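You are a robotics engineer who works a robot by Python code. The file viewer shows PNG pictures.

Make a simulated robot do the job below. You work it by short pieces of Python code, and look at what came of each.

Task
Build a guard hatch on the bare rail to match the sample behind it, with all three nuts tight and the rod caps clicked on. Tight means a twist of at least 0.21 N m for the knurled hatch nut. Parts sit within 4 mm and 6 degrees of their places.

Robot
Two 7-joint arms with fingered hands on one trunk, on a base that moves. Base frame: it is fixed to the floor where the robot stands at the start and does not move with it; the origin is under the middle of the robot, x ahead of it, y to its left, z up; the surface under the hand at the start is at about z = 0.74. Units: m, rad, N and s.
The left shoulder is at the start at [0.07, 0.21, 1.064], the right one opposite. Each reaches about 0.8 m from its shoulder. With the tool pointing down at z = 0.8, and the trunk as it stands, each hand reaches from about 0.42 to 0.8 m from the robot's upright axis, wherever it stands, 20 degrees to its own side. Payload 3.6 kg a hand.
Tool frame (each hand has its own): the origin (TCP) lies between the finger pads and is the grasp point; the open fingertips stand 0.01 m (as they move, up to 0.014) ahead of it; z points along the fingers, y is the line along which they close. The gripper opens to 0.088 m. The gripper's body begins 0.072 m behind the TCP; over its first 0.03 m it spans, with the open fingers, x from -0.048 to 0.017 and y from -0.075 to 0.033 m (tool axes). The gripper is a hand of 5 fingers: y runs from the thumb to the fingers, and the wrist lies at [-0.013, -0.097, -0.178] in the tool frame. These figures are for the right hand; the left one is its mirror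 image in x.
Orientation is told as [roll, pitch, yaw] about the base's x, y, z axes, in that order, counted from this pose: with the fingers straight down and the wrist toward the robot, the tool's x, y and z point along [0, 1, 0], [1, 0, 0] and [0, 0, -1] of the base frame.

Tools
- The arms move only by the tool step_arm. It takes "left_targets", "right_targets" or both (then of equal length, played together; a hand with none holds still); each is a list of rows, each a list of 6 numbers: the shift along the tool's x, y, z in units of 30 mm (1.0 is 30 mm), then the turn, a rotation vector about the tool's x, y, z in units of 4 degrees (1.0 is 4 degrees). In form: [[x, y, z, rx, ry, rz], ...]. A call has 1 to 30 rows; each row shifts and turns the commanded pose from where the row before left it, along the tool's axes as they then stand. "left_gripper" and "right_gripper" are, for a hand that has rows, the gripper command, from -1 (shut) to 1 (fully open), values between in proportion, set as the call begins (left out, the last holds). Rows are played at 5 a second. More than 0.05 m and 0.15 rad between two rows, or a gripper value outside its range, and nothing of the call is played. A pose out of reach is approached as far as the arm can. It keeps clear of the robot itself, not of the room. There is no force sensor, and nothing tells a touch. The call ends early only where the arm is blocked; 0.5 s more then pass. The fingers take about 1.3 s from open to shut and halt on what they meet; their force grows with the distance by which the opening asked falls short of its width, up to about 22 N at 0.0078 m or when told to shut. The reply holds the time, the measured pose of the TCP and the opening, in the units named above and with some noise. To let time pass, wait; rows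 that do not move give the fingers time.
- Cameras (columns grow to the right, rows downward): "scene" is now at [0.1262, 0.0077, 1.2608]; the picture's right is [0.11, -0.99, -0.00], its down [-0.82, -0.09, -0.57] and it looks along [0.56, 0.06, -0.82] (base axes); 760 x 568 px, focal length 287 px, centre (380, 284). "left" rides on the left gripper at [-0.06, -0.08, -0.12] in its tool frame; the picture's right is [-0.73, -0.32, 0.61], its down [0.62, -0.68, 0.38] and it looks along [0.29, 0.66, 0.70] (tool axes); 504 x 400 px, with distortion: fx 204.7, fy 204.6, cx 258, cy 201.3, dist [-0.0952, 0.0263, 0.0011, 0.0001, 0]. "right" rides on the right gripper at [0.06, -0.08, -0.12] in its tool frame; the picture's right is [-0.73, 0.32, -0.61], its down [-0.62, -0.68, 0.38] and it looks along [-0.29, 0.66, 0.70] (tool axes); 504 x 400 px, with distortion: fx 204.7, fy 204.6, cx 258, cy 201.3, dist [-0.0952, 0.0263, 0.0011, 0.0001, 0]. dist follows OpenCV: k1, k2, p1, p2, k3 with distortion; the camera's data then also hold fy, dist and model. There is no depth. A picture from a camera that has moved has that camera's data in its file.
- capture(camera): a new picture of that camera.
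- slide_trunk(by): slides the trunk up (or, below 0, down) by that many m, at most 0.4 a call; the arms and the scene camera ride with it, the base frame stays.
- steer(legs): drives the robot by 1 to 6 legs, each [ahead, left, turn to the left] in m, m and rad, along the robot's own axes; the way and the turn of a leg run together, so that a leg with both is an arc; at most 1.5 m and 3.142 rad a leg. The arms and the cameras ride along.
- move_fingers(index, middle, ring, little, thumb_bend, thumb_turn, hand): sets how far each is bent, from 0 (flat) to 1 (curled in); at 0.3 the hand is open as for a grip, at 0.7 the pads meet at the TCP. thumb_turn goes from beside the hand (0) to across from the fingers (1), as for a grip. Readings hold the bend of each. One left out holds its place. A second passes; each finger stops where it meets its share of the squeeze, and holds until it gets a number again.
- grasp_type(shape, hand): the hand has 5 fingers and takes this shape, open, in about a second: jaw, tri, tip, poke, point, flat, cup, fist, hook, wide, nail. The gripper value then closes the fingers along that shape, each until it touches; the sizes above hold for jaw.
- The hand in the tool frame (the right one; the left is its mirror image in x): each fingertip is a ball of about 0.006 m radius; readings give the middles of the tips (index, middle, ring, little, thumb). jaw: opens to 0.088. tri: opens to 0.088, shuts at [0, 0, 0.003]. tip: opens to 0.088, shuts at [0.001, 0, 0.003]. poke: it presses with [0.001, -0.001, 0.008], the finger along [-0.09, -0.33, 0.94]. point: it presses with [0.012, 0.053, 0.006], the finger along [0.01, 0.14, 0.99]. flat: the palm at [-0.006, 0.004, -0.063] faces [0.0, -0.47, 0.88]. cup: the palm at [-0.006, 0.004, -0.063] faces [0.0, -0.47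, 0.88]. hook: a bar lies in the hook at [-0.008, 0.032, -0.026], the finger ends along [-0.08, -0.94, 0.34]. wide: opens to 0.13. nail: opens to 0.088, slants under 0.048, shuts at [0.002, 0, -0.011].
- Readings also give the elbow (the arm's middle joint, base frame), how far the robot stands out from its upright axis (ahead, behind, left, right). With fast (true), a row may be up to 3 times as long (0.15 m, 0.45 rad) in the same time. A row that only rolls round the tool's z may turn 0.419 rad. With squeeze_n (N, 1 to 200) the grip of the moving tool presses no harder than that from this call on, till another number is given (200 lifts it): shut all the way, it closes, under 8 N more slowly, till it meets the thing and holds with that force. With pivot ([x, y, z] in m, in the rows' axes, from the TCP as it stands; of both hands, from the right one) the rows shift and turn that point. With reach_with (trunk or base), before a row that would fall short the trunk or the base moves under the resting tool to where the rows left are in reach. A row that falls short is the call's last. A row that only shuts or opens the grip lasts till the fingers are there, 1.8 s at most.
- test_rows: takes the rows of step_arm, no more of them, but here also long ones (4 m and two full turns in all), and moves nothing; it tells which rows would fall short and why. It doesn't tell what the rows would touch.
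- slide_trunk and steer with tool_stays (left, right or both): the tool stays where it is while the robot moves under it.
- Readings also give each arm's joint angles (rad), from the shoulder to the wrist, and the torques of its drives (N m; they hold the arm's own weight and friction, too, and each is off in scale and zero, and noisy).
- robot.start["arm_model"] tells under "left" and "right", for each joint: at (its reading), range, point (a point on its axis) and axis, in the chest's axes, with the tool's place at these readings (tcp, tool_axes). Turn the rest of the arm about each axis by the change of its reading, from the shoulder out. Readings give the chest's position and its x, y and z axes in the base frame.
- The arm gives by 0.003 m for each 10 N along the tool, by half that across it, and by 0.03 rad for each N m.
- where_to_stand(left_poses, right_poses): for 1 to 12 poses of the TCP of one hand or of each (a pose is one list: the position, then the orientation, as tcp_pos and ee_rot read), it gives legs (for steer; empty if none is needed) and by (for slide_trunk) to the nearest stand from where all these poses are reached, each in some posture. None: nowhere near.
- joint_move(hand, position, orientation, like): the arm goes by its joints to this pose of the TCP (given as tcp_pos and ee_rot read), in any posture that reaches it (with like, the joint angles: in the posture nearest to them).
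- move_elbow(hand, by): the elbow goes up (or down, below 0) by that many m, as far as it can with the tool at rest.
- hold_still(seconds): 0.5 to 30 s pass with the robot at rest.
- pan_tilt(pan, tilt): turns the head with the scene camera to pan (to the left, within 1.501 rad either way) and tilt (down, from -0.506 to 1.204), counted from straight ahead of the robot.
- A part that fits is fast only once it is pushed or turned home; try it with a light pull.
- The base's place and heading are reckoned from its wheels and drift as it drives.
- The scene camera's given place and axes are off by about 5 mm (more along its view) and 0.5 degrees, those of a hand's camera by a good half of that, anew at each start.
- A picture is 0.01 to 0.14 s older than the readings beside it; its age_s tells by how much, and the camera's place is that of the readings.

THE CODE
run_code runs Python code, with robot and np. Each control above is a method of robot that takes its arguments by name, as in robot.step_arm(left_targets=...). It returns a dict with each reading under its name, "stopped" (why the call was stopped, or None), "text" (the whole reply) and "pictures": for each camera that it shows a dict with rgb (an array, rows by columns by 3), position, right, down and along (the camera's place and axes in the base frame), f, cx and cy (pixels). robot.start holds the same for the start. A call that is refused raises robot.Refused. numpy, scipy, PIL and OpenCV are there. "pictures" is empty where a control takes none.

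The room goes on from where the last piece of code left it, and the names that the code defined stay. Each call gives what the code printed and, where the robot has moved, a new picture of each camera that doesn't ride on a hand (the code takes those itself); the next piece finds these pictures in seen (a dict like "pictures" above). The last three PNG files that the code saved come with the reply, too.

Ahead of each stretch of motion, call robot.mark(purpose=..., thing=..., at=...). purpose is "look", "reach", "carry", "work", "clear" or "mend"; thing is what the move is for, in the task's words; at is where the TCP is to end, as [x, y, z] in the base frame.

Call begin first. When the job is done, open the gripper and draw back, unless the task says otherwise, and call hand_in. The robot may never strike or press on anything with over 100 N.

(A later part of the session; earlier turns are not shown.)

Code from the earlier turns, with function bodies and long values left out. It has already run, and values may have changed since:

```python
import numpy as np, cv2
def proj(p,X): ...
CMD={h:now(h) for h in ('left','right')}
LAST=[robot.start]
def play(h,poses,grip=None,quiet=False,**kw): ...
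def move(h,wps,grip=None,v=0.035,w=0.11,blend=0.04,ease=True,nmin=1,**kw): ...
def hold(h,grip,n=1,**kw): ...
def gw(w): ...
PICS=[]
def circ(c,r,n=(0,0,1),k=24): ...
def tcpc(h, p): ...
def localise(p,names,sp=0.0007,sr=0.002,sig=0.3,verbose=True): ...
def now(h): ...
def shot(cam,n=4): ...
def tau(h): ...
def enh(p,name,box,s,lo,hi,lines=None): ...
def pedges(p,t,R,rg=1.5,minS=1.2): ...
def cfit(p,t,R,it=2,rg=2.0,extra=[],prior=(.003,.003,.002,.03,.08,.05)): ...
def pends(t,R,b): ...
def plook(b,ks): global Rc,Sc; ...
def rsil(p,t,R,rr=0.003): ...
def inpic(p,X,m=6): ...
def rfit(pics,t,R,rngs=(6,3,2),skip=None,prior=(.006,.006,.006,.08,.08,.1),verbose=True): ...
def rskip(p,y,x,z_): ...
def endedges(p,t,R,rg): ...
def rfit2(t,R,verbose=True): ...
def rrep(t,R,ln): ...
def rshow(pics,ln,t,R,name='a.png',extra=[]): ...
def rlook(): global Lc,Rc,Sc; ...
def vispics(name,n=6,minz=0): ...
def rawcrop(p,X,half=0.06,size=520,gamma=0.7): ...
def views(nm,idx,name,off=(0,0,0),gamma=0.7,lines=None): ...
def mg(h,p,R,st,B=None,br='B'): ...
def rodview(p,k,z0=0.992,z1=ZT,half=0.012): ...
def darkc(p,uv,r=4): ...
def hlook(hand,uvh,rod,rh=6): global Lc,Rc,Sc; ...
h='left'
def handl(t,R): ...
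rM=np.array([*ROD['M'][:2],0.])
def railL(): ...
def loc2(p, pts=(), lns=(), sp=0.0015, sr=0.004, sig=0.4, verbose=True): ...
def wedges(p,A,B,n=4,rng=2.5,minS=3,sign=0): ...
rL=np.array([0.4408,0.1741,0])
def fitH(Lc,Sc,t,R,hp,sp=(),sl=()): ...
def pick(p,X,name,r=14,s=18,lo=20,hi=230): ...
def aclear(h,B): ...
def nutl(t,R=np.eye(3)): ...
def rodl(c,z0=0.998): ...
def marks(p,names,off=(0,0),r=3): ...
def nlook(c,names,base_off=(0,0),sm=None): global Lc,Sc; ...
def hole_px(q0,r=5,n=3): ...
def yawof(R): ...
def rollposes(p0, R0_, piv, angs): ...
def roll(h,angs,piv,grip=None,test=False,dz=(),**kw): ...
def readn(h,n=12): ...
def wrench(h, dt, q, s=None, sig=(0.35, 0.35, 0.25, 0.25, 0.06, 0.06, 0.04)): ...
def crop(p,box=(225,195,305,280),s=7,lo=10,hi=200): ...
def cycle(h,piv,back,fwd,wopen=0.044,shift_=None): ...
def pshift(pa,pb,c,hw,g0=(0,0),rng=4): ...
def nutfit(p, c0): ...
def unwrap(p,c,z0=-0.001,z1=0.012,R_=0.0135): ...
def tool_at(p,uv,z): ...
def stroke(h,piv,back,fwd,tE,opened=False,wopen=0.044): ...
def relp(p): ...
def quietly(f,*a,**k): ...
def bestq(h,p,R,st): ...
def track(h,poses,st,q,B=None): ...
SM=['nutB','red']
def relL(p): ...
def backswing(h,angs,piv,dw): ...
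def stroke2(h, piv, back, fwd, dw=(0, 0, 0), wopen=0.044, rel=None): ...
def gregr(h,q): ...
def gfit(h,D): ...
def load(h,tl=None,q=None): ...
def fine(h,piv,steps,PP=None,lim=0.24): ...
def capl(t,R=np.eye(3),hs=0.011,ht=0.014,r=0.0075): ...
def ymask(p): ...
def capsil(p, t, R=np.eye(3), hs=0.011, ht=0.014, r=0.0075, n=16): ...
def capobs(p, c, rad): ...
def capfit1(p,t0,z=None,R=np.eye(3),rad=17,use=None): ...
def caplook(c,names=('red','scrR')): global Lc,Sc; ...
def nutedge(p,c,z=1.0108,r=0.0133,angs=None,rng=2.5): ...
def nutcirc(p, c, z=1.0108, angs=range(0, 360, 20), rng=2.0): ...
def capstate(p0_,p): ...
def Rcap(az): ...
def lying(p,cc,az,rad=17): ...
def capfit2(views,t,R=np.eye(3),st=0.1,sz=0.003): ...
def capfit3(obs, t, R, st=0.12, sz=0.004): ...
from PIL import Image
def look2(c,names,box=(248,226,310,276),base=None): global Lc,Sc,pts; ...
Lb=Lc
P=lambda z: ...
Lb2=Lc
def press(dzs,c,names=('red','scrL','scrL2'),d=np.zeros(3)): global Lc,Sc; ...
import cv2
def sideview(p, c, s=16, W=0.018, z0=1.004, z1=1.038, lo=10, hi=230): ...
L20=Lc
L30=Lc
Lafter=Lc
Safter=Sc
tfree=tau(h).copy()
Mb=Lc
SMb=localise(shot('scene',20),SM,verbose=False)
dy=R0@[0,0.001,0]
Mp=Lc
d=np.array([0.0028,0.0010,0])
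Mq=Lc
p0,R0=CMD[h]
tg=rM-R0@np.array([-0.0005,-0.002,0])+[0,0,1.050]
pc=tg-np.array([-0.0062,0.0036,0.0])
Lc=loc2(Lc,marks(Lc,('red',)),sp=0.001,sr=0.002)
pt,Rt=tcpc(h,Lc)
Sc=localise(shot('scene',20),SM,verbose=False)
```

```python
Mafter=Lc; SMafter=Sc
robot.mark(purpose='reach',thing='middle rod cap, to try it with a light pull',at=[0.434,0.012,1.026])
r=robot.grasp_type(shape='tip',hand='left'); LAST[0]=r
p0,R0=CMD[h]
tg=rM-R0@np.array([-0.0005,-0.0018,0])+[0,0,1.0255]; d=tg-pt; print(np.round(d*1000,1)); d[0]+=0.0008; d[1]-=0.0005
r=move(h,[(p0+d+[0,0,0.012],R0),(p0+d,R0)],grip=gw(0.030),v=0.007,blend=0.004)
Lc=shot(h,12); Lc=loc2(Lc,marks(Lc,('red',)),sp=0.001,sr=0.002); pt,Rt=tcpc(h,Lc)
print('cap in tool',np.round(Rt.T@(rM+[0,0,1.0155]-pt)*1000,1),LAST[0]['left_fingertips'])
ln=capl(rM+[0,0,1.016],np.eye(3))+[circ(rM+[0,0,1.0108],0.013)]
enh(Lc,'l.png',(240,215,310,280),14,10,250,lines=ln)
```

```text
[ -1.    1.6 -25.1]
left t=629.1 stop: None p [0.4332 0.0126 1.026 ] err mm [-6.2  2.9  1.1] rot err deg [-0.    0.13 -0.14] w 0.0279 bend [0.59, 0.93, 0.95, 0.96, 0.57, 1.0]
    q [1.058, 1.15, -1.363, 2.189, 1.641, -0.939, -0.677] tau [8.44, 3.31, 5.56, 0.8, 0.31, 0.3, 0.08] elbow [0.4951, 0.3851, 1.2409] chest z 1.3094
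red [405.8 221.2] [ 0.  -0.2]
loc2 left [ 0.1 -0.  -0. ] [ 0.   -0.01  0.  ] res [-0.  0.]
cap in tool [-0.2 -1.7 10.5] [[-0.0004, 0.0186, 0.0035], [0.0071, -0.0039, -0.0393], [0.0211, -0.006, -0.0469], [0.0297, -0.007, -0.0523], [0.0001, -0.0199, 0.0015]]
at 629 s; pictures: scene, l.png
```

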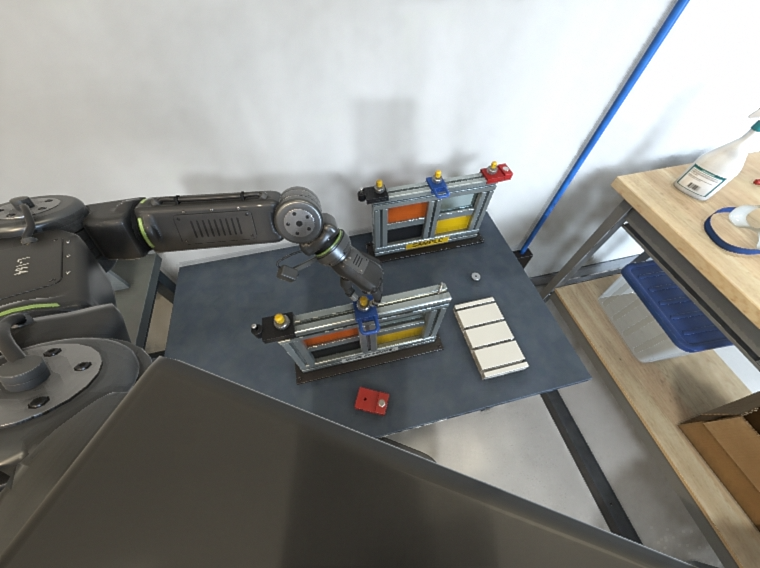

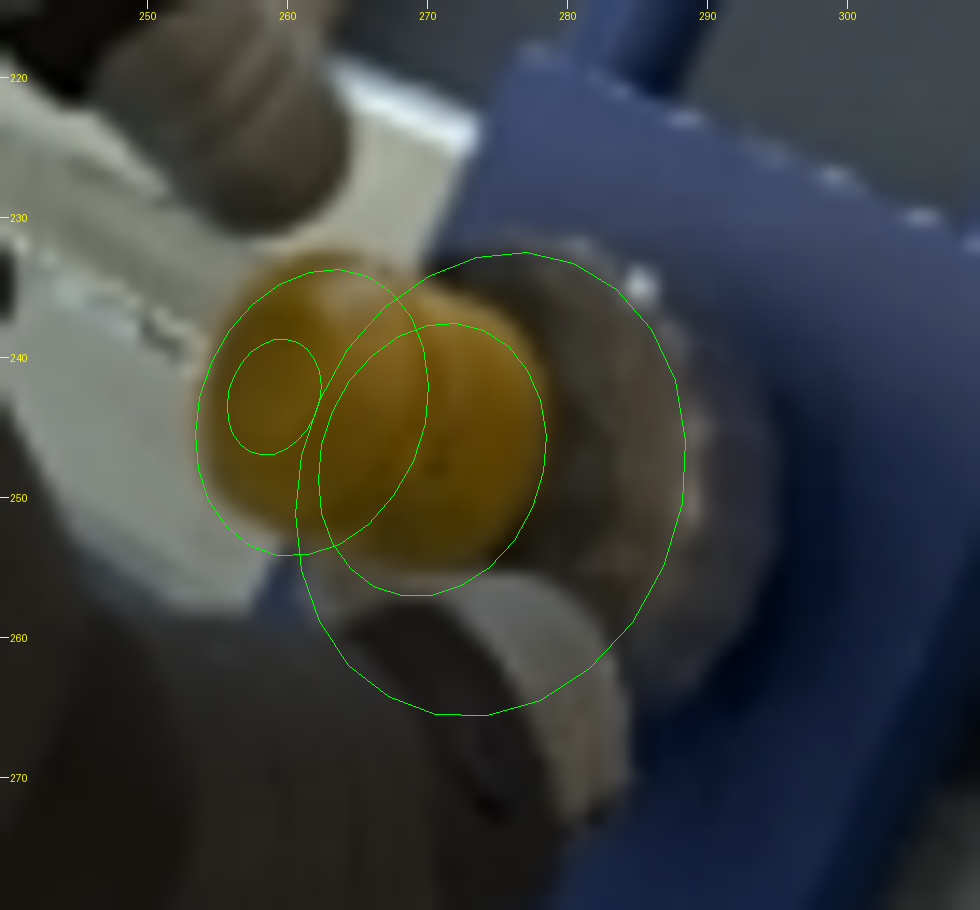

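```python
robot.mark(purpose='work',thing='light pull on the middle rod cap',at=[0.433,0.013,1.029])
r=hold(h,-1,n=1,squeeze_n=2); print(LAST[0]['left_fingertips'])
tg0=tau(h).copy()
La=shot(h,16); La=loc2(La,marks(La,('red',)),sp=0.001,sr=0.002)
p0,R0=CMD[h]
r=play(h,[(p0+[0,0,0.002],R0),(p0+[0,0,0.004],R0)]); print(LAST[0]['left_fingertips'])
x=wrench(h,tau(h)-tg0,LAST[0][h+'_joint angles'])
Lc=shot(h,16); Lc=loc2(Lc,marks(Lc,('red',)),sp=0.001,sr=0.002); print(tcpc(h,La)[0],tcpc(h,Lc)[0])
Image.fromarray(np.concatenate([sideview(p,rM,s=12,z0=0.980,z1=1.045,hi=180) for p in (La,Lc)],1)).save('m.png')
a=crop(La,(240,215,300,275),9,10,180); b=crop(Lc,(240,215,300,275),9,10,180)
im=Image.new('RGB',(a.width*2+10,a.height)); im.paste(a,(0,0)); im.paste(b,(a.width+10,0)); im.save('l.png')
```

```text
left t=630.5 stop: None p [0.4332 0.0126 1.0261] err mm [-6.2  2.8  1.2] rot err deg [-0.01  0.13 -0.13] w 0.0132 bend [0.66, 0.94, 0.96, 0.98, 0.62, 1.0]
    q [1.059, 1.15, -1.363, 2.189, 1.641, -0.939, -0.677] tau [8.16, 3.07, 5.37, 0.67, 0.25, 0.32, 0.04] elbow [0.4951, 0.3851, 1.2409] chest z 1.3094
[[-0.0012, 0.0101, 0.0036], [0.007, -0.003, -0.0413], [0.0211, -0.0057, -0.0481], [0.0303, -0.0069, -0.0543], [-0.0001, -0.0144, 0.0015]]
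red [405.9 221.2] [ 0.1 -0.2]
loc2 left [ 0.1 -0.1 -0. ] [-0.   -0.01  0.  ] res [-0.  0.]
left t=631.5 stop: None p [0.4319 0.0131 1.0285] err mm [-7.4  3.3 -0.4] rot err deg [0.05 0.09 0.02] w 0.0112 bend [0.65, 0.95, 0.97, 0.98, 0.64, 1.0]
    q [1.063, 1.154, -1.36, 2.194, 1.644, -0.944, -0.672] tau [8.54, 3.38, 5.54, 0.77, 0.3, 0.31, 0.05] elbow [0.4922, 0.3848, 1.2436] chest z 1.3094
[[-0.0001, 0.0114, 0.0042], [0.0068, -0.0033, -0.0437], [0.0215, -0.0058, -0.0491], [0.0308, -0.0074, -0.0557], [-0.0001, -0.0144, 0.0015]]
F [-0.2 -0.6 -1.2] M [-0.008  0.006 -0.008] sd Mz 0.066 res [ 0.1   0.13 -0.09  0.03  0.    0.01 -0.  ]
red [405.5 222.2] [ 0.4 -0.4]
loc2 left [ 0.4 -0.2 -0.1] [-0.02 -0.04  0.01] res [-0.1  0.1]
[0.4334 0.0126 1.0261] [0.4324 0.0128 1.0285]
at 632 s; pictures: scene, m.png, l.png
```

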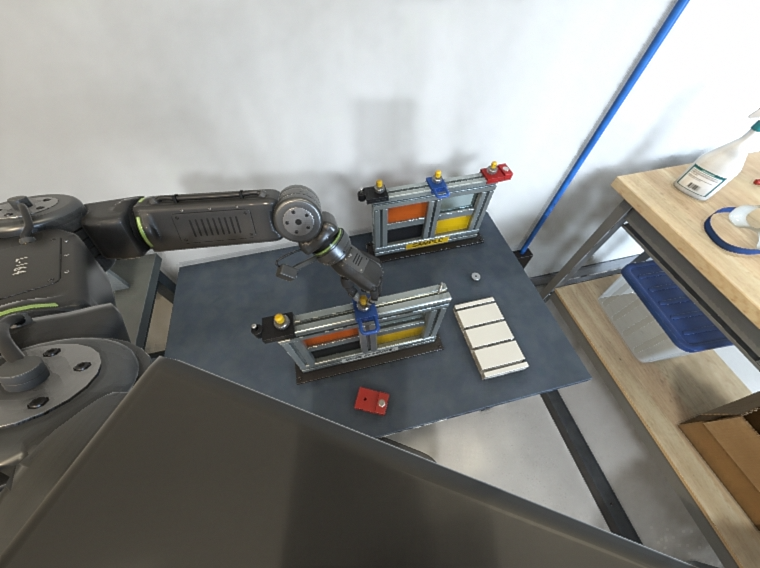

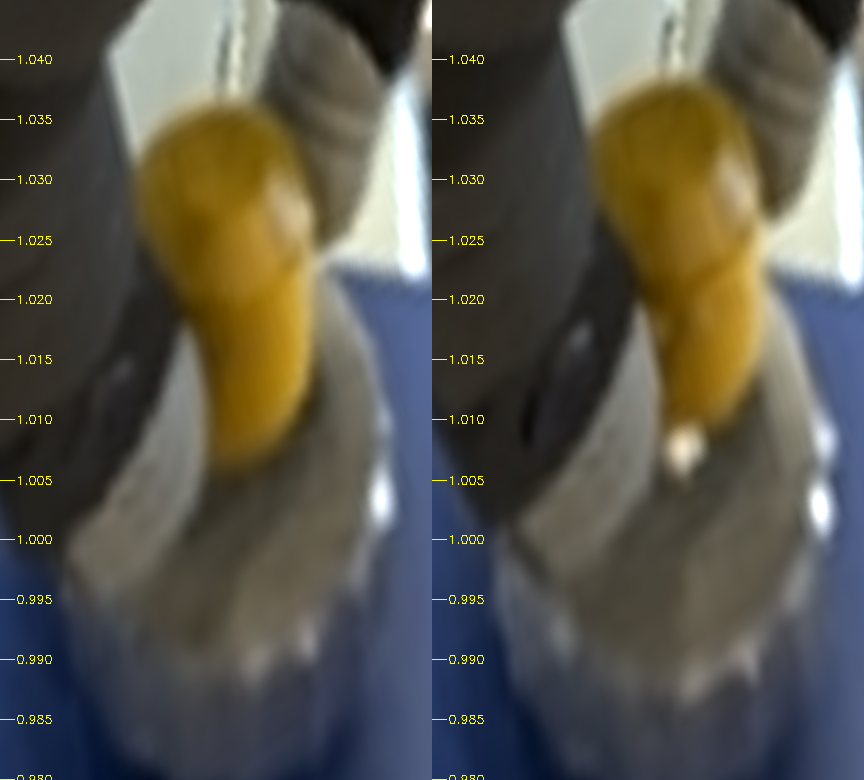

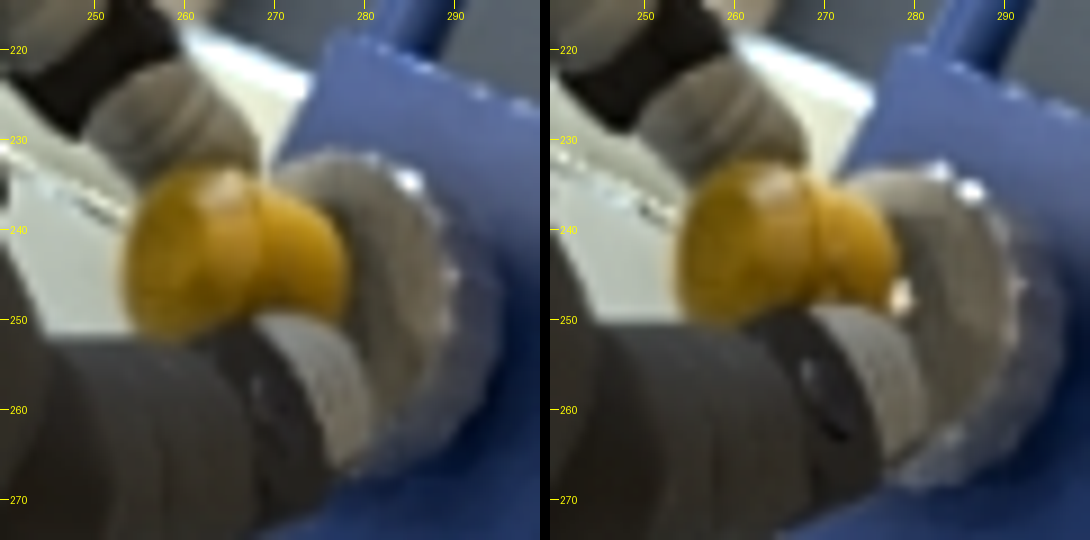

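```python
Lpull0,Lpull1=La,Lc
idx=[i for i,p in enumerate(PICS) if p is Lb][0]
for i in range(idx-3,len(PICS)):
    p=PICS[i]; print(i,p['cam'],np.round(p['position'],4), [k for k,v in dict(Lb=Lb,Lb2=Lb2,L20=L20,L30=L30,Lafter=Lafter,Mb=Mb,Mp=Mp,Mq=Mq,Mafter=Mafter).items() if v is p])
```

```text
388 left [0.435  0.2704 1.1447] []
389 scene [0.1617 0.0568 1.5059] []
390 left [0.4353 0.2714 1.1441] []
391 left [0.4348 0.271  1.1703] ['Lb']
392 scene [0.1618 0.0572 1.506 ] []
393 left [0.4377 0.2729 1.162 ] ['Lb2']
394 scene [0.1618 0.0572 1.506 ] []
395 left [0.4358 0.2693 1.1545] []
396 scene [0.1597 0.0567 1.5062] []
397 left [0.4354 0.2687 1.1542] []
398 scene [0.158  0.0558 1.5064] []
399 left [0.4354 0.2687 1.1542] ['L20']
400 left [0.435  0.2681 1.1537] []
401 scene [0.1578 0.0562 1.5064] []
402 left [0.435  0.2681 1.1537] ['L30']
403 left [0.4376 0.2693 1.1716] ['Lafter']
404 scene [0.1621 0.0572 1.5059] []
405 left [0.431  0.1103 1.1628] ['Mb']
406 scene [0.1621 0.0564 1.506 ] []
407 left [0.4267 0.1048 1.152 ] ['Mp']
408 scene [0.1586 0.0565 1.5064] []
409 left [0.4276 0.1067 1.1529] ['Mq']
410 scene [0.1563 0.0574 1.5067] []
411 left [0.4292 0.1081 1.1678] ['Mafter']
412 scene [0.1627 0.0561 1.5058] []
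413 left [0.4283 0.1102 1.1429] []
414 left [0.4283 0.1102 1.143 ] []
415 left [0.427  0.1104 1.1454] []
at 632 s; pictures: none, as the robot has not moved
```

```python
def axview(p,c,s=12,W=0.016,H0=-0.02,H1=0.018,lo=10,hi=230,zc=1.018):
    # picture resampled square to the line of sight, rod axis upright
    X0=c*[1,1,0]+[0,0,zc]; v=X0-np.array(p['position']); v/=np.linalg.norm(v); e=np.cross(v,[0,0,1]); e/=np.linalg.norm(e); u=np.cross(e,v)
    xs=np.arange(-W,W,0.001/s); zs=np.arange(H1,H0,-0.001/s); X,Z=np.meshgrid(xs,zs)
    P_=X0+X.reshape(-1,1)*e+Z.reshape(-1,1)*u
    uv=proj(p,P_).reshape(*X.shape,2).astype(np.float32)
    im=cv2.remap(p['rgb'].astype(np.float32),uv[...,0],uv[...,1],cv2.INTER_CUBIC)
    im=np.clip((im-lo)/(hi-lo)*255,0,255).astype(np.uint8)
    for z in np.arange(-20,20,5):
        y=int((H1*1000-z)*s); cv2.line(im,(0,y),(10,y),(255,255,0),1)
    cv2.line(im,(int(W*1000*s),0),(int(W*1000*s),12),(255,0,0),1); cv2.line(im,(int(W*1000*s),im.shape[0]-12),(int(W*1000*s),im.shape[0]),(255,0,0),1)
    return im
a=np.concatenate([axview(PICS[i],rL,s=9) for i in (391,393,395,399,402,403)],1)
b=np.concatenate([axview(PICS[i],rM,s=9,hi=200) for i in (405,407,409,411,413,415)],1)
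Image.fromarray(np.concatenate([a,b],0)).save('m.png')
```

```text
at 632 s; pictures: m.png
```

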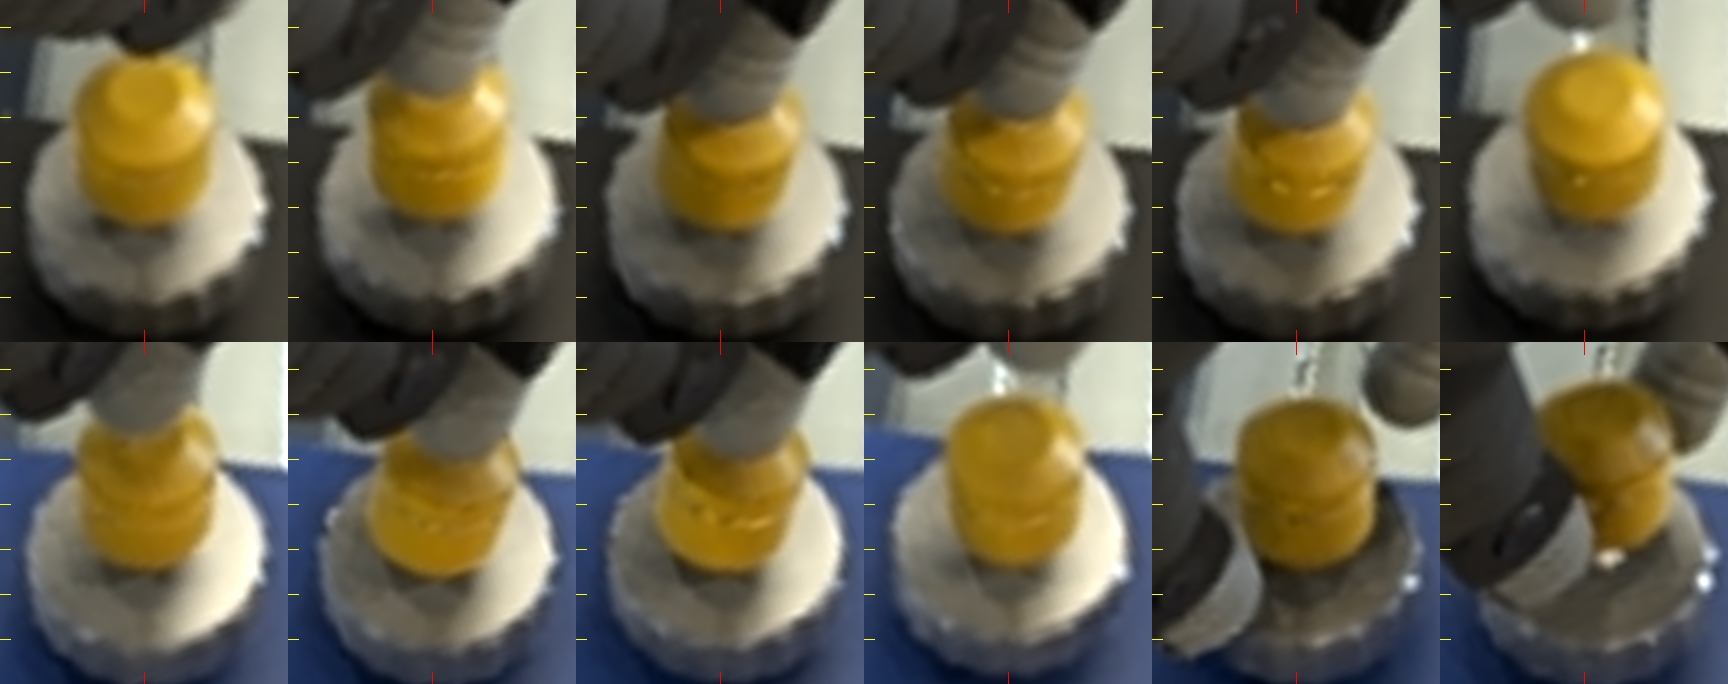

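```python
robot.mark(purpose='mend',thing='push the middle rod cap home in the pinch',at=[0.433,0.013,1.023])
p0,R0=CMD[h]
r=play(h,[(p0+[0.0006,0,-0.003],R0),(p0+[0.0008,0,-0.005],R0)])
L1=shot(h,12); L1=loc2(L1,marks(L1,('red',)),sp=0.001,sr=0.002); t1=tau(h).copy()
r=hold(h,-1,n=1,squeeze_n=9); print(LAST[0]['left_fingertips'])
x=wrench(h,tau(h)-tg0,LAST[0][h+'_joint angles'])
L2=shot(h,12); L2=loc2(L2,marks(L2,('red',)),sp=0.001,sr=0.002)
def strip(ps,box=(240,215,300,275),s=7,hi=180,name='l.png'):
    ims=[crop(p,box,s,10,hi) for p in ps]; im=Image.new('RGB',((ims[0].width+6)*len(ims),ims[0].height))
    for i,a in enumerate(ims): im.paste(a,(i*(a.width+6),0))
    im.save(name)
strip([Lpull0,L1,L2],s=9)
```

```text
left t=632.6 stop: None p [0.4333 0.0144 1.0246] err mm [-6.8  4.7  0.8] rot err deg [0.14 0.23 0.06] w 0.0111 bend [0.66, 0.95, 0.97, 0.99, 0.64, 1.0]
    q [1.054, 1.15, -1.363, 2.185, 1.641, -0.937, -0.681] tau [7.96, 3.05, 4.89, 0.34, 0.29, 0.18, 0.03] elbow [0.4933, 0.3831, 1.2383] chest z 1.3099
red [404.3 220.9] [ 1.7 -0.4]
loc2 left [ 0.7 -1.2 -0.1] [-0.09 -0.06  0.03] res [-0.3  0.1]
left t=633.3 stop: None p [0.4332 0.0143 1.0243] err mm [-7.   4.6  0.5] rot err deg [0.14 0.24 0.05] w 0.01 bend [0.67, 0.99, 0.99, 1.0, 0.64, 1.0]
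    q [1.054, 1.15, -1.363, 2.185, 1.639, -0.937, -0.681] tau [8.11, 3.55, 5.1, 0.4, 0.2, 0.22, 0.04] elbow [0.4933, 0.3831, 1.2383] chest z 1.3098
[[-0.001, 0.0086, 0.003], [0.0074, -0.003, -0.0466], [0.0211, -0.0061, -0.0515], [0.0307, -0.0048, -0.0568], [-0.001, -0.013, 0.0024]]
F [-0.  -0.7  0.4] M [-0.022 -0.004 -0.018] sd Mz 0.066 res [ 0.09  0.18 -0.12 -0.07  0.02  0.01 -0.01]
red [404.3 221. ] [ 1.6 -0.5]
loc2 left [ 0.7 -1.1 -0.1] [-0.09 -0.06  0.03] res [-0.3  0.1]
at 633 s; pictures: scene, l.png
```

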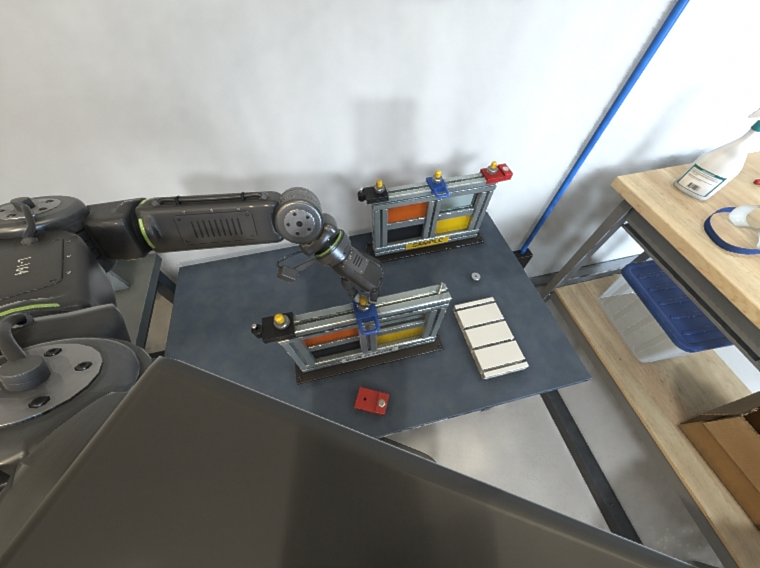

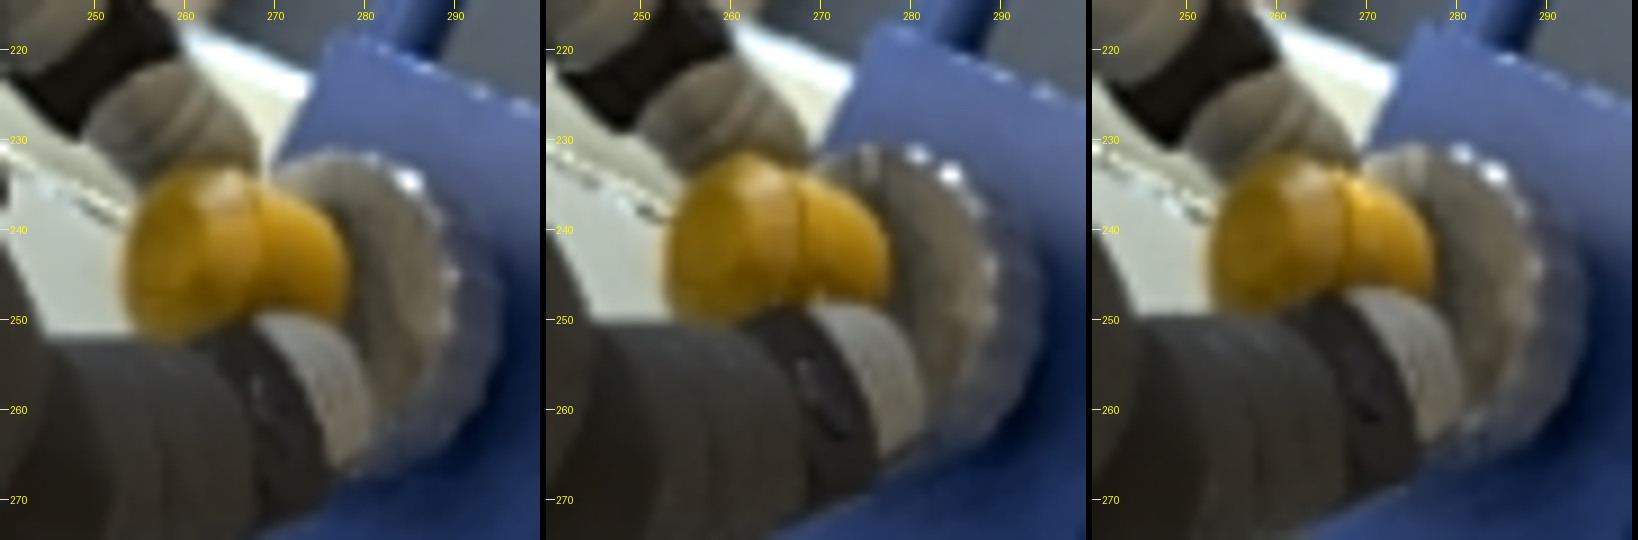

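```python
FF=np.array([0.39,0.10,-1.0])
def pushp(dzs,c=rM,names=('red',),ref=None):
    p0,R0=CMD[h]
    r=play(h,[(p0+FF*z/1000,R0) for z in dzs]); ft=LAST[0][h+'_fingertips']; print(ft[0],ft[4])
    x=wrench(h,tau(h)-tg0,LAST[0][h+'_joint angles'])
    L=shot(h,12); L=loc2(L,marks(L,names),sp=0.001,sr=0.002,verbose=False); print('tcp',tcpc(h,L)[0]); return L
L3=pushp([1.7,3.4,5])
strip([L2,L3],s=12)
```

```text
left t=634.4 stop: None p [0.4349 0.013  1.0234] err mm [-7.2  2.7  4.6] rot err deg [-0.03  0.15 -0.05] w 0.008 bend [0.65, 1.0, 1.0, 1.0, 0.64, 1.0]
    q [1.049, 1.148, -1.363, 2.175, 1.644, -0.934, -0.695] tau [6.3, 3.73, 3.55, -1.09, -0.48, -0.06, -0.09] elbow [0.4918, 0.3838, 1.2415] chest z 1.3105
[-0.0009, 0.0095, 0.0044] [-0.001, -0.0121, 0.0022]
F [ 1.8 -0.7  7.7] M [-0.026 -0.019  0.016] sd Mz 0.066 res [-0.06  0.09 -0.01 -0.18  0.03  0.01 -0.01]
red [406.  219.8] [ 0.2 -0.3]
tcp [0.4352 0.0128 1.0234]
at 634 s; pictures: scene, l.png
```

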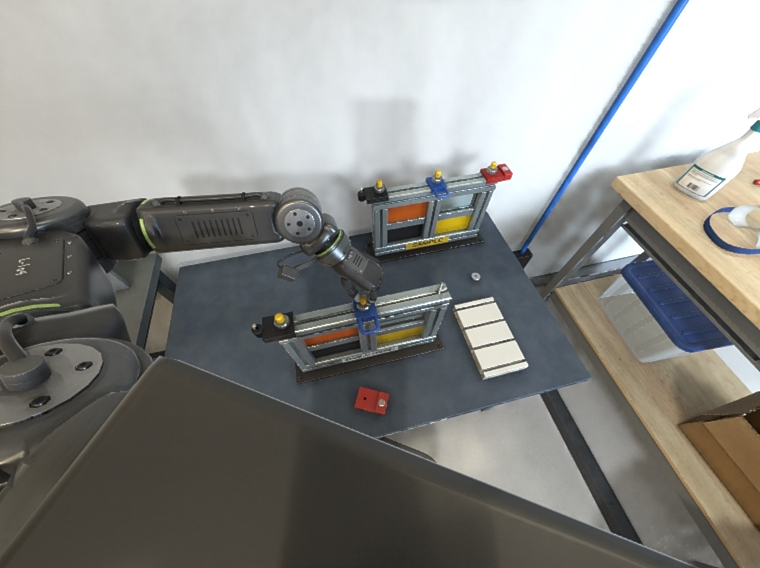

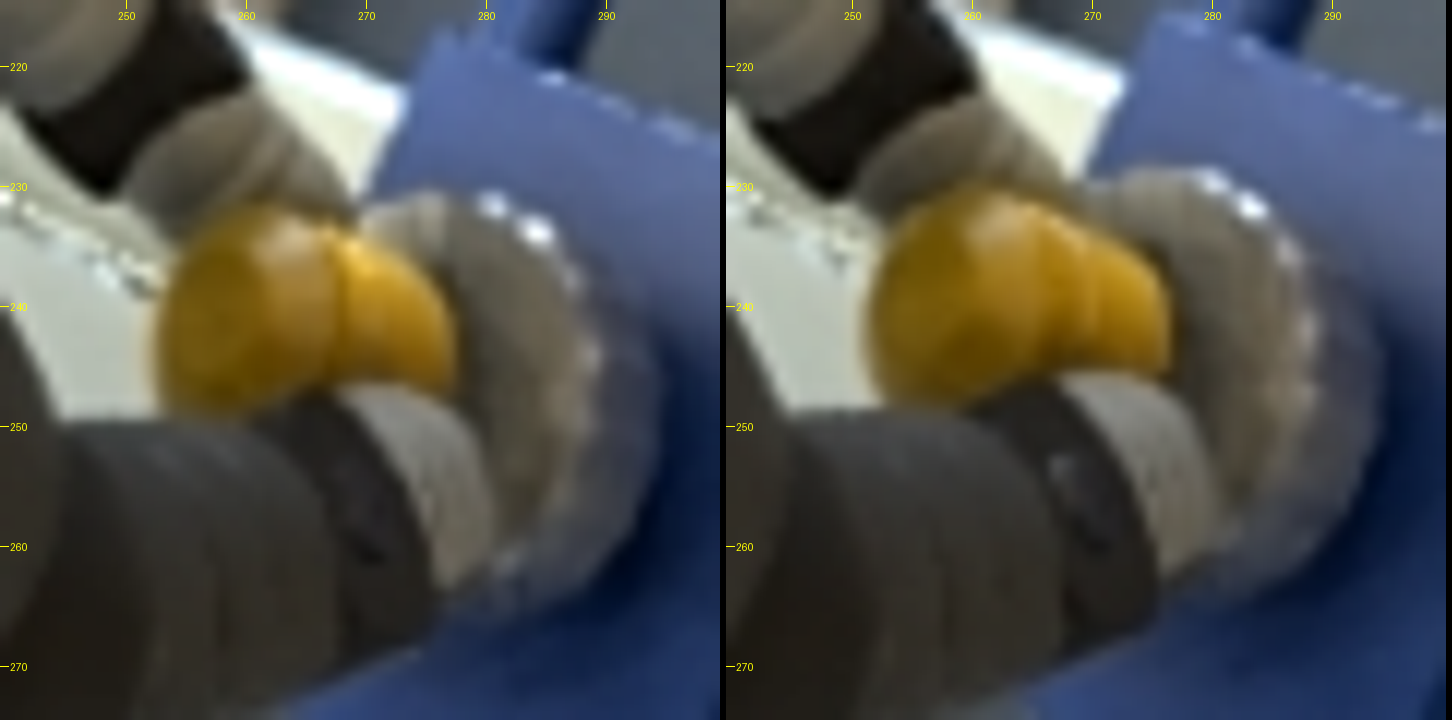

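```python
FF=np.array([0.0,0.10,-1.0])
L4=pushp([1.7,3.4])
strip([L2,L3,L4],s=9)
Image.fromarray(np.concatenate([axview(p,rM,s=12,hi=180) for p in (PICS[413],L2,L3,L4)],1)).save('m.png')
```

```text
left t=635.1 stop: None p [0.4349 0.014  1.021 ] err mm [-7.2  3.4  5.6] rot err deg [-0.14  0.08 -0.09] w 0.008 bend [0.65, 1.0, 1.0, 1.0, 0.64, 1.0]
    q [1.045, 1.148, -1.363, 2.171, 1.642, -0.93, -0.7] tau [5.11, 4.27, 2.44, -1.49, -0.68, -0.4, -0.12] elbow [0.4949, 0.3847, 1.2396] chest z 1.3105
[-0.0011, 0.01, 0.0035] [-0.0019, -0.0114, 0.0023]
F [ 1.4 -1.4 11. ] M [-0.042 -0.009  0.016] sd Mz 0.066 res [-0.16  0.29 -0.03 -0.14  0.03  0.02 -0.01]
red [405.5 219. ] [1.  0.3]
tcp [0.4348 0.0131 1.0213]
at 635 s; pictures: scene, l.png, m.png
```

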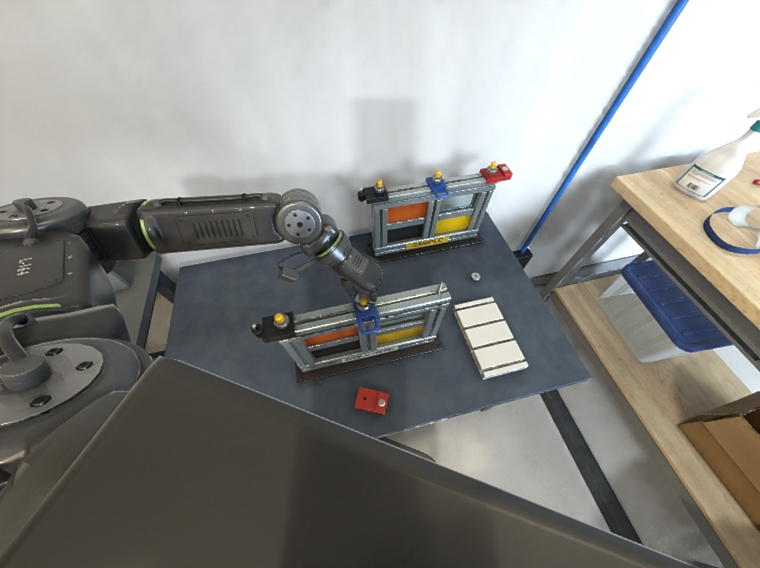

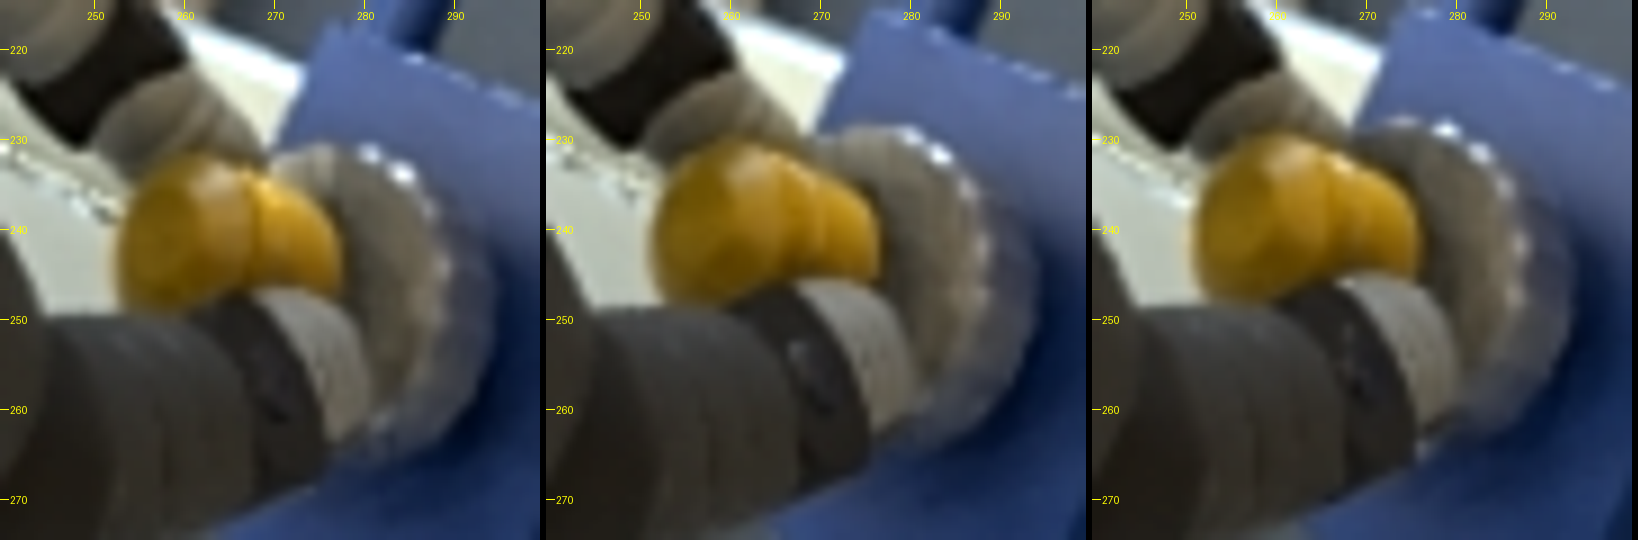

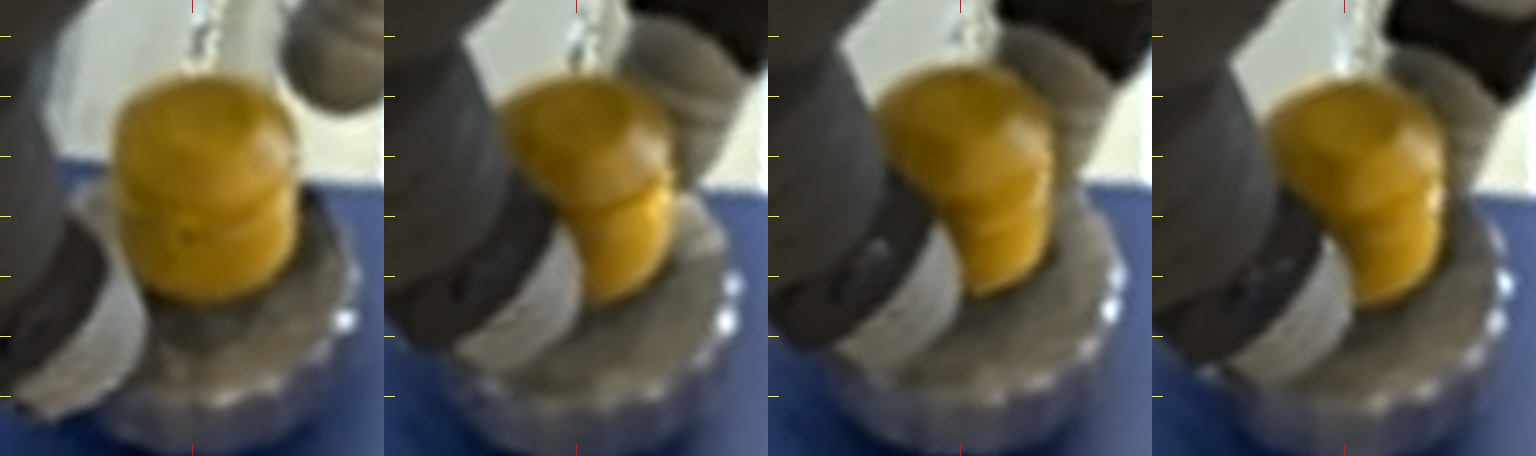

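```python
robot.mark(purpose='work',thing='light pull on the middle rod cap',at=[0.434,0.013,1.025])
FF=np.array([0.18,0.10,-1.0])
L5=pushp([-3,-6,-8.5])
strip([L4,L5],s=12)
Image.fromarray(np.concatenate([axview(p,rM,s=12,hi=180) for p in (PICS[413],L2,L4,L5)],1)).save('m.png')
```

```text
left t=636.2 stop: None p [0.435  0.0135 1.0229] err mm [-5.6  3.7 -1.1] rot err deg [0.08 0.1  0.05] w 0.0096 bend [0.66, 1.0, 1.0, 1.0, 0.64, 1.0]
    q [1.049, 1.148, -1.36, 2.182, 1.639, -0.937, -0.684] tau [8.7, 4.18, 6.05, 0.89, 0.34, 0.4, 0.11] elbow [0.4947, 0.3839, 1.2406] chest z 1.3089
[-0.0019, 0.0095, 0.0037] [-0.0005, -0.0123, 0.0021]
F [-0.3 -1.4 -2.8] M [-0.038  0.037 -0.106] sd Mz 0.066 res [-0.23  0.6  -0.06  0.17  0.    0.03 -0.01]
red [405.4 219.4] [0.7 0.6]
tcp [0.4347 0.0128 1.0231]
at 636 s; pictures: scene, l.png, m.png
```

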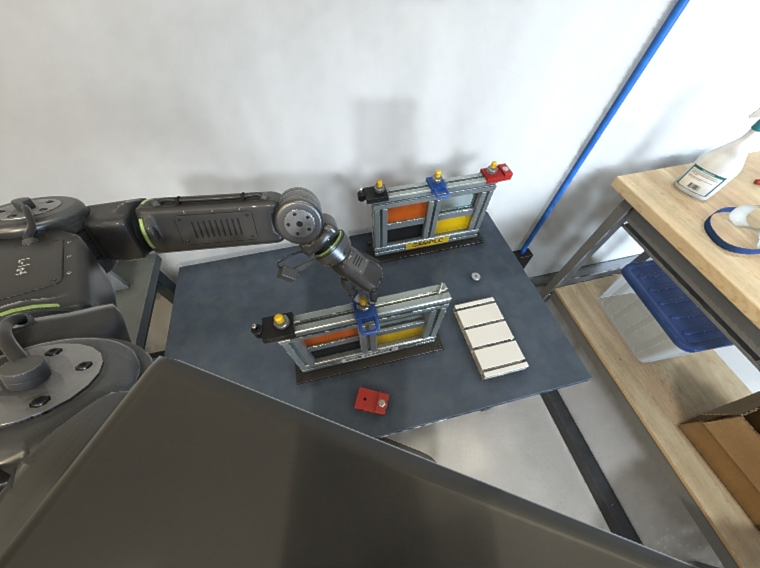

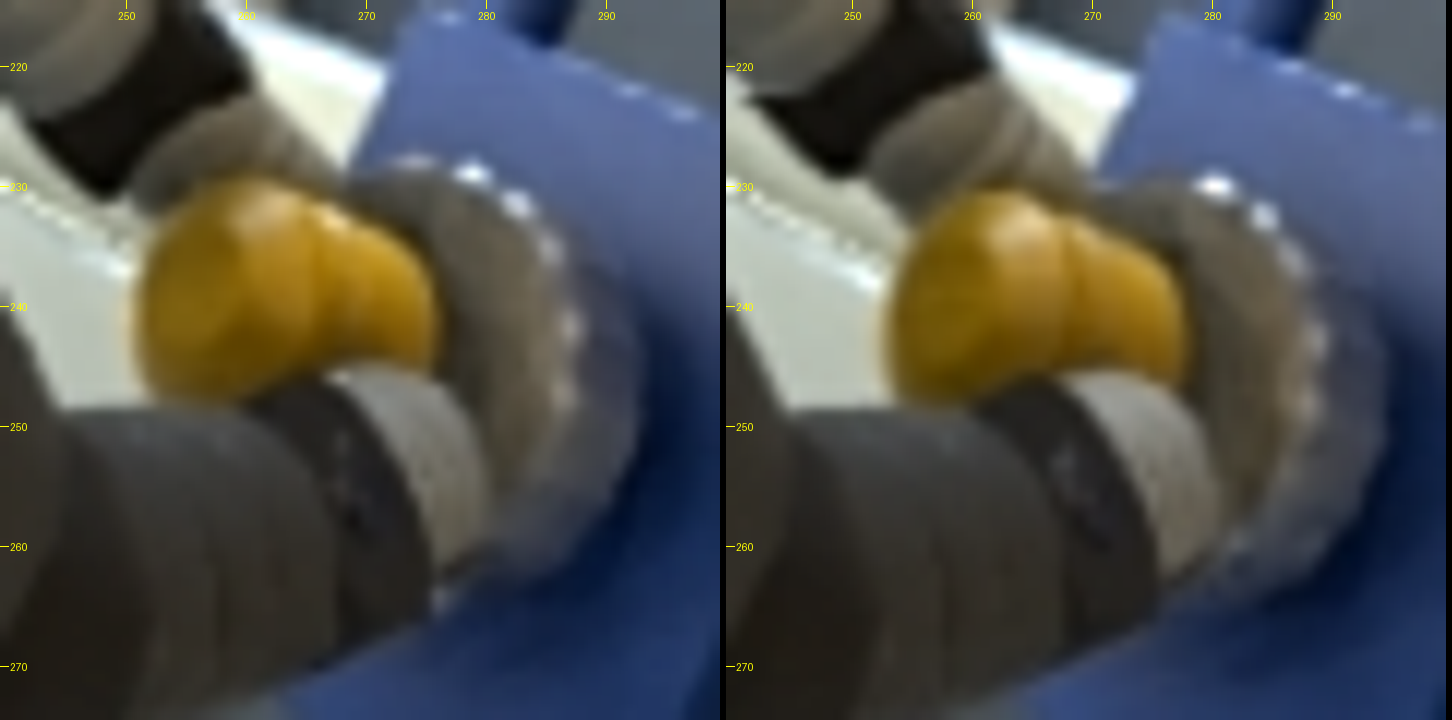

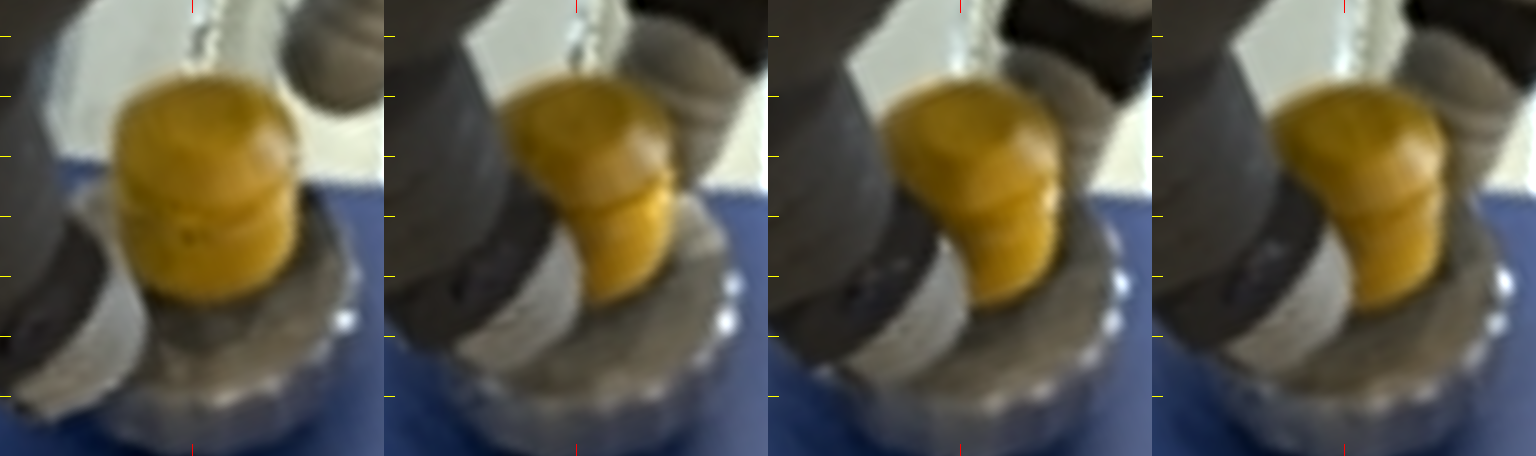

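```python
L6=pushp([-1.3,-2.6])
strip([L5,L6],s=12)
Image.fromarray(np.concatenate([axview(p,rM,s=12,hi=180) for p in (PICS[413],Lpull1,L5,L6)],1)).save('m.png')
```

```text
left t=637.1 stop: None p [0.4331 0.0147 1.0277] err mm [-7.   5.2  1.2] rot err deg [0.1  0.07 0.05] w 0.0098 bend [0.67, 1.0, 1.0, 1.0, 0.64, 1.0]
    q [1.056, 1.152, -1.353, 2.189, 1.644, -0.944, -0.679] tau [8.88, 2.97, 5.37, 0.44, 0.36, 0.25, 0.04] elbow [0.4958, 0.3865, 1.2388] chest z 1.3099
[-0.0017, 0.009, 0.0025] [0.0009, -0.0121, 0.0015]
F [-0.2 -0.6 -1.1] M [-0.005 -0.046  0.039] sd Mz 0.066 res [ 0.48 -0.25 -0.21 -0.32  0.03 -0.01 -0.  ]
red [404.5 221.1] [1.6 0.1]
tcp [0.4335 0.0133 1.0279]
at 637 s; pictures: scene, l.png, m.png
```

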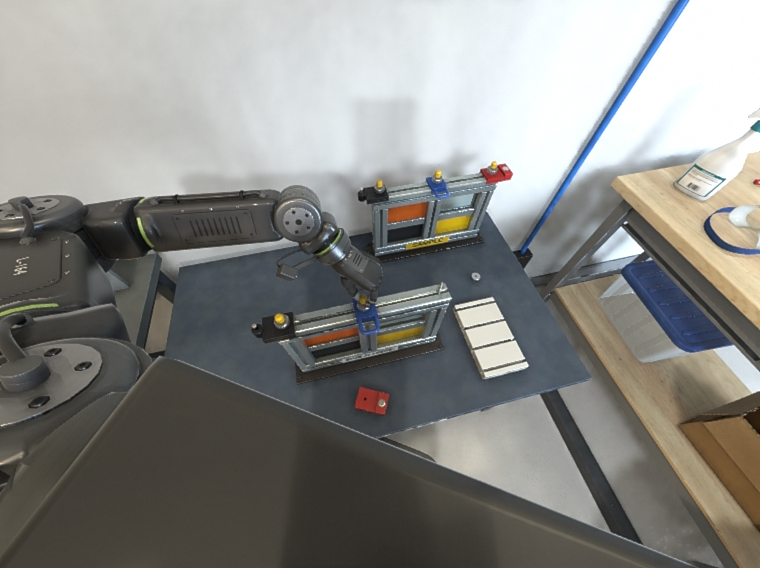

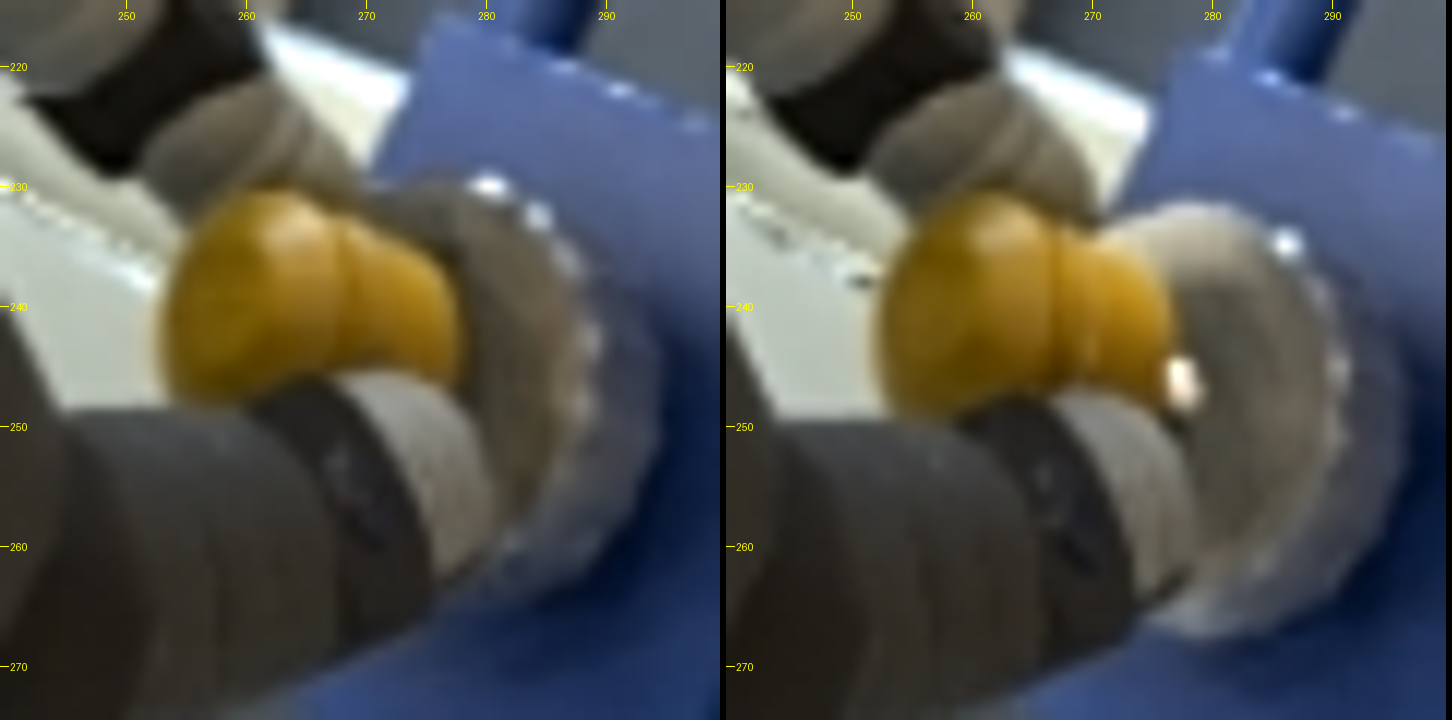

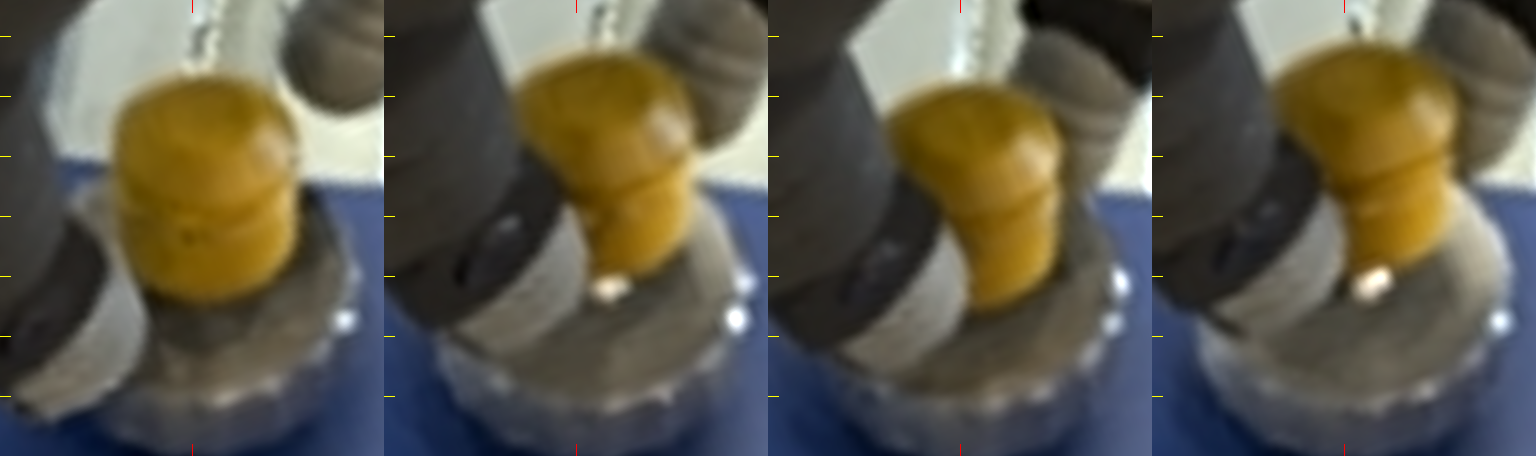

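```python
robot.mark(purpose='mend',thing='push the middle rod cap home in the pinch',at=[0.434,0.013,1.022])
REC=[]
def step(dv,ref,cc=(259,240),nc=(286,238),**kw):
    p0,R0=CMD[h]
    r=play(h,[(p0+np.array(dv)/1000,R0)],quiet=True,**kw)
    x=quietly(wrench,h,tau(h)-tg0,LAST[0][h+'_joint angles'])
    L=shot(h,8); S=shot('scene',8); REC.append((CMD[h][0].copy(),x,L,S,now(h)[0]))
    ft=LAST[0][h+'_fingertips']
    print('cmd z %.1f'%(CMD[h][0][2]*1000),'tcp',np.round(REC[-1][4]*1000,1),'F',np.round(x[:3],1),'cap',np.round(pshift(ref,L,cc,8),2),'nut',np.round(pshift(ref,L,nc,8),2),'thumb',ft[4])
```

```text
at 637 s; pictures: none, as the robot has not moved
```

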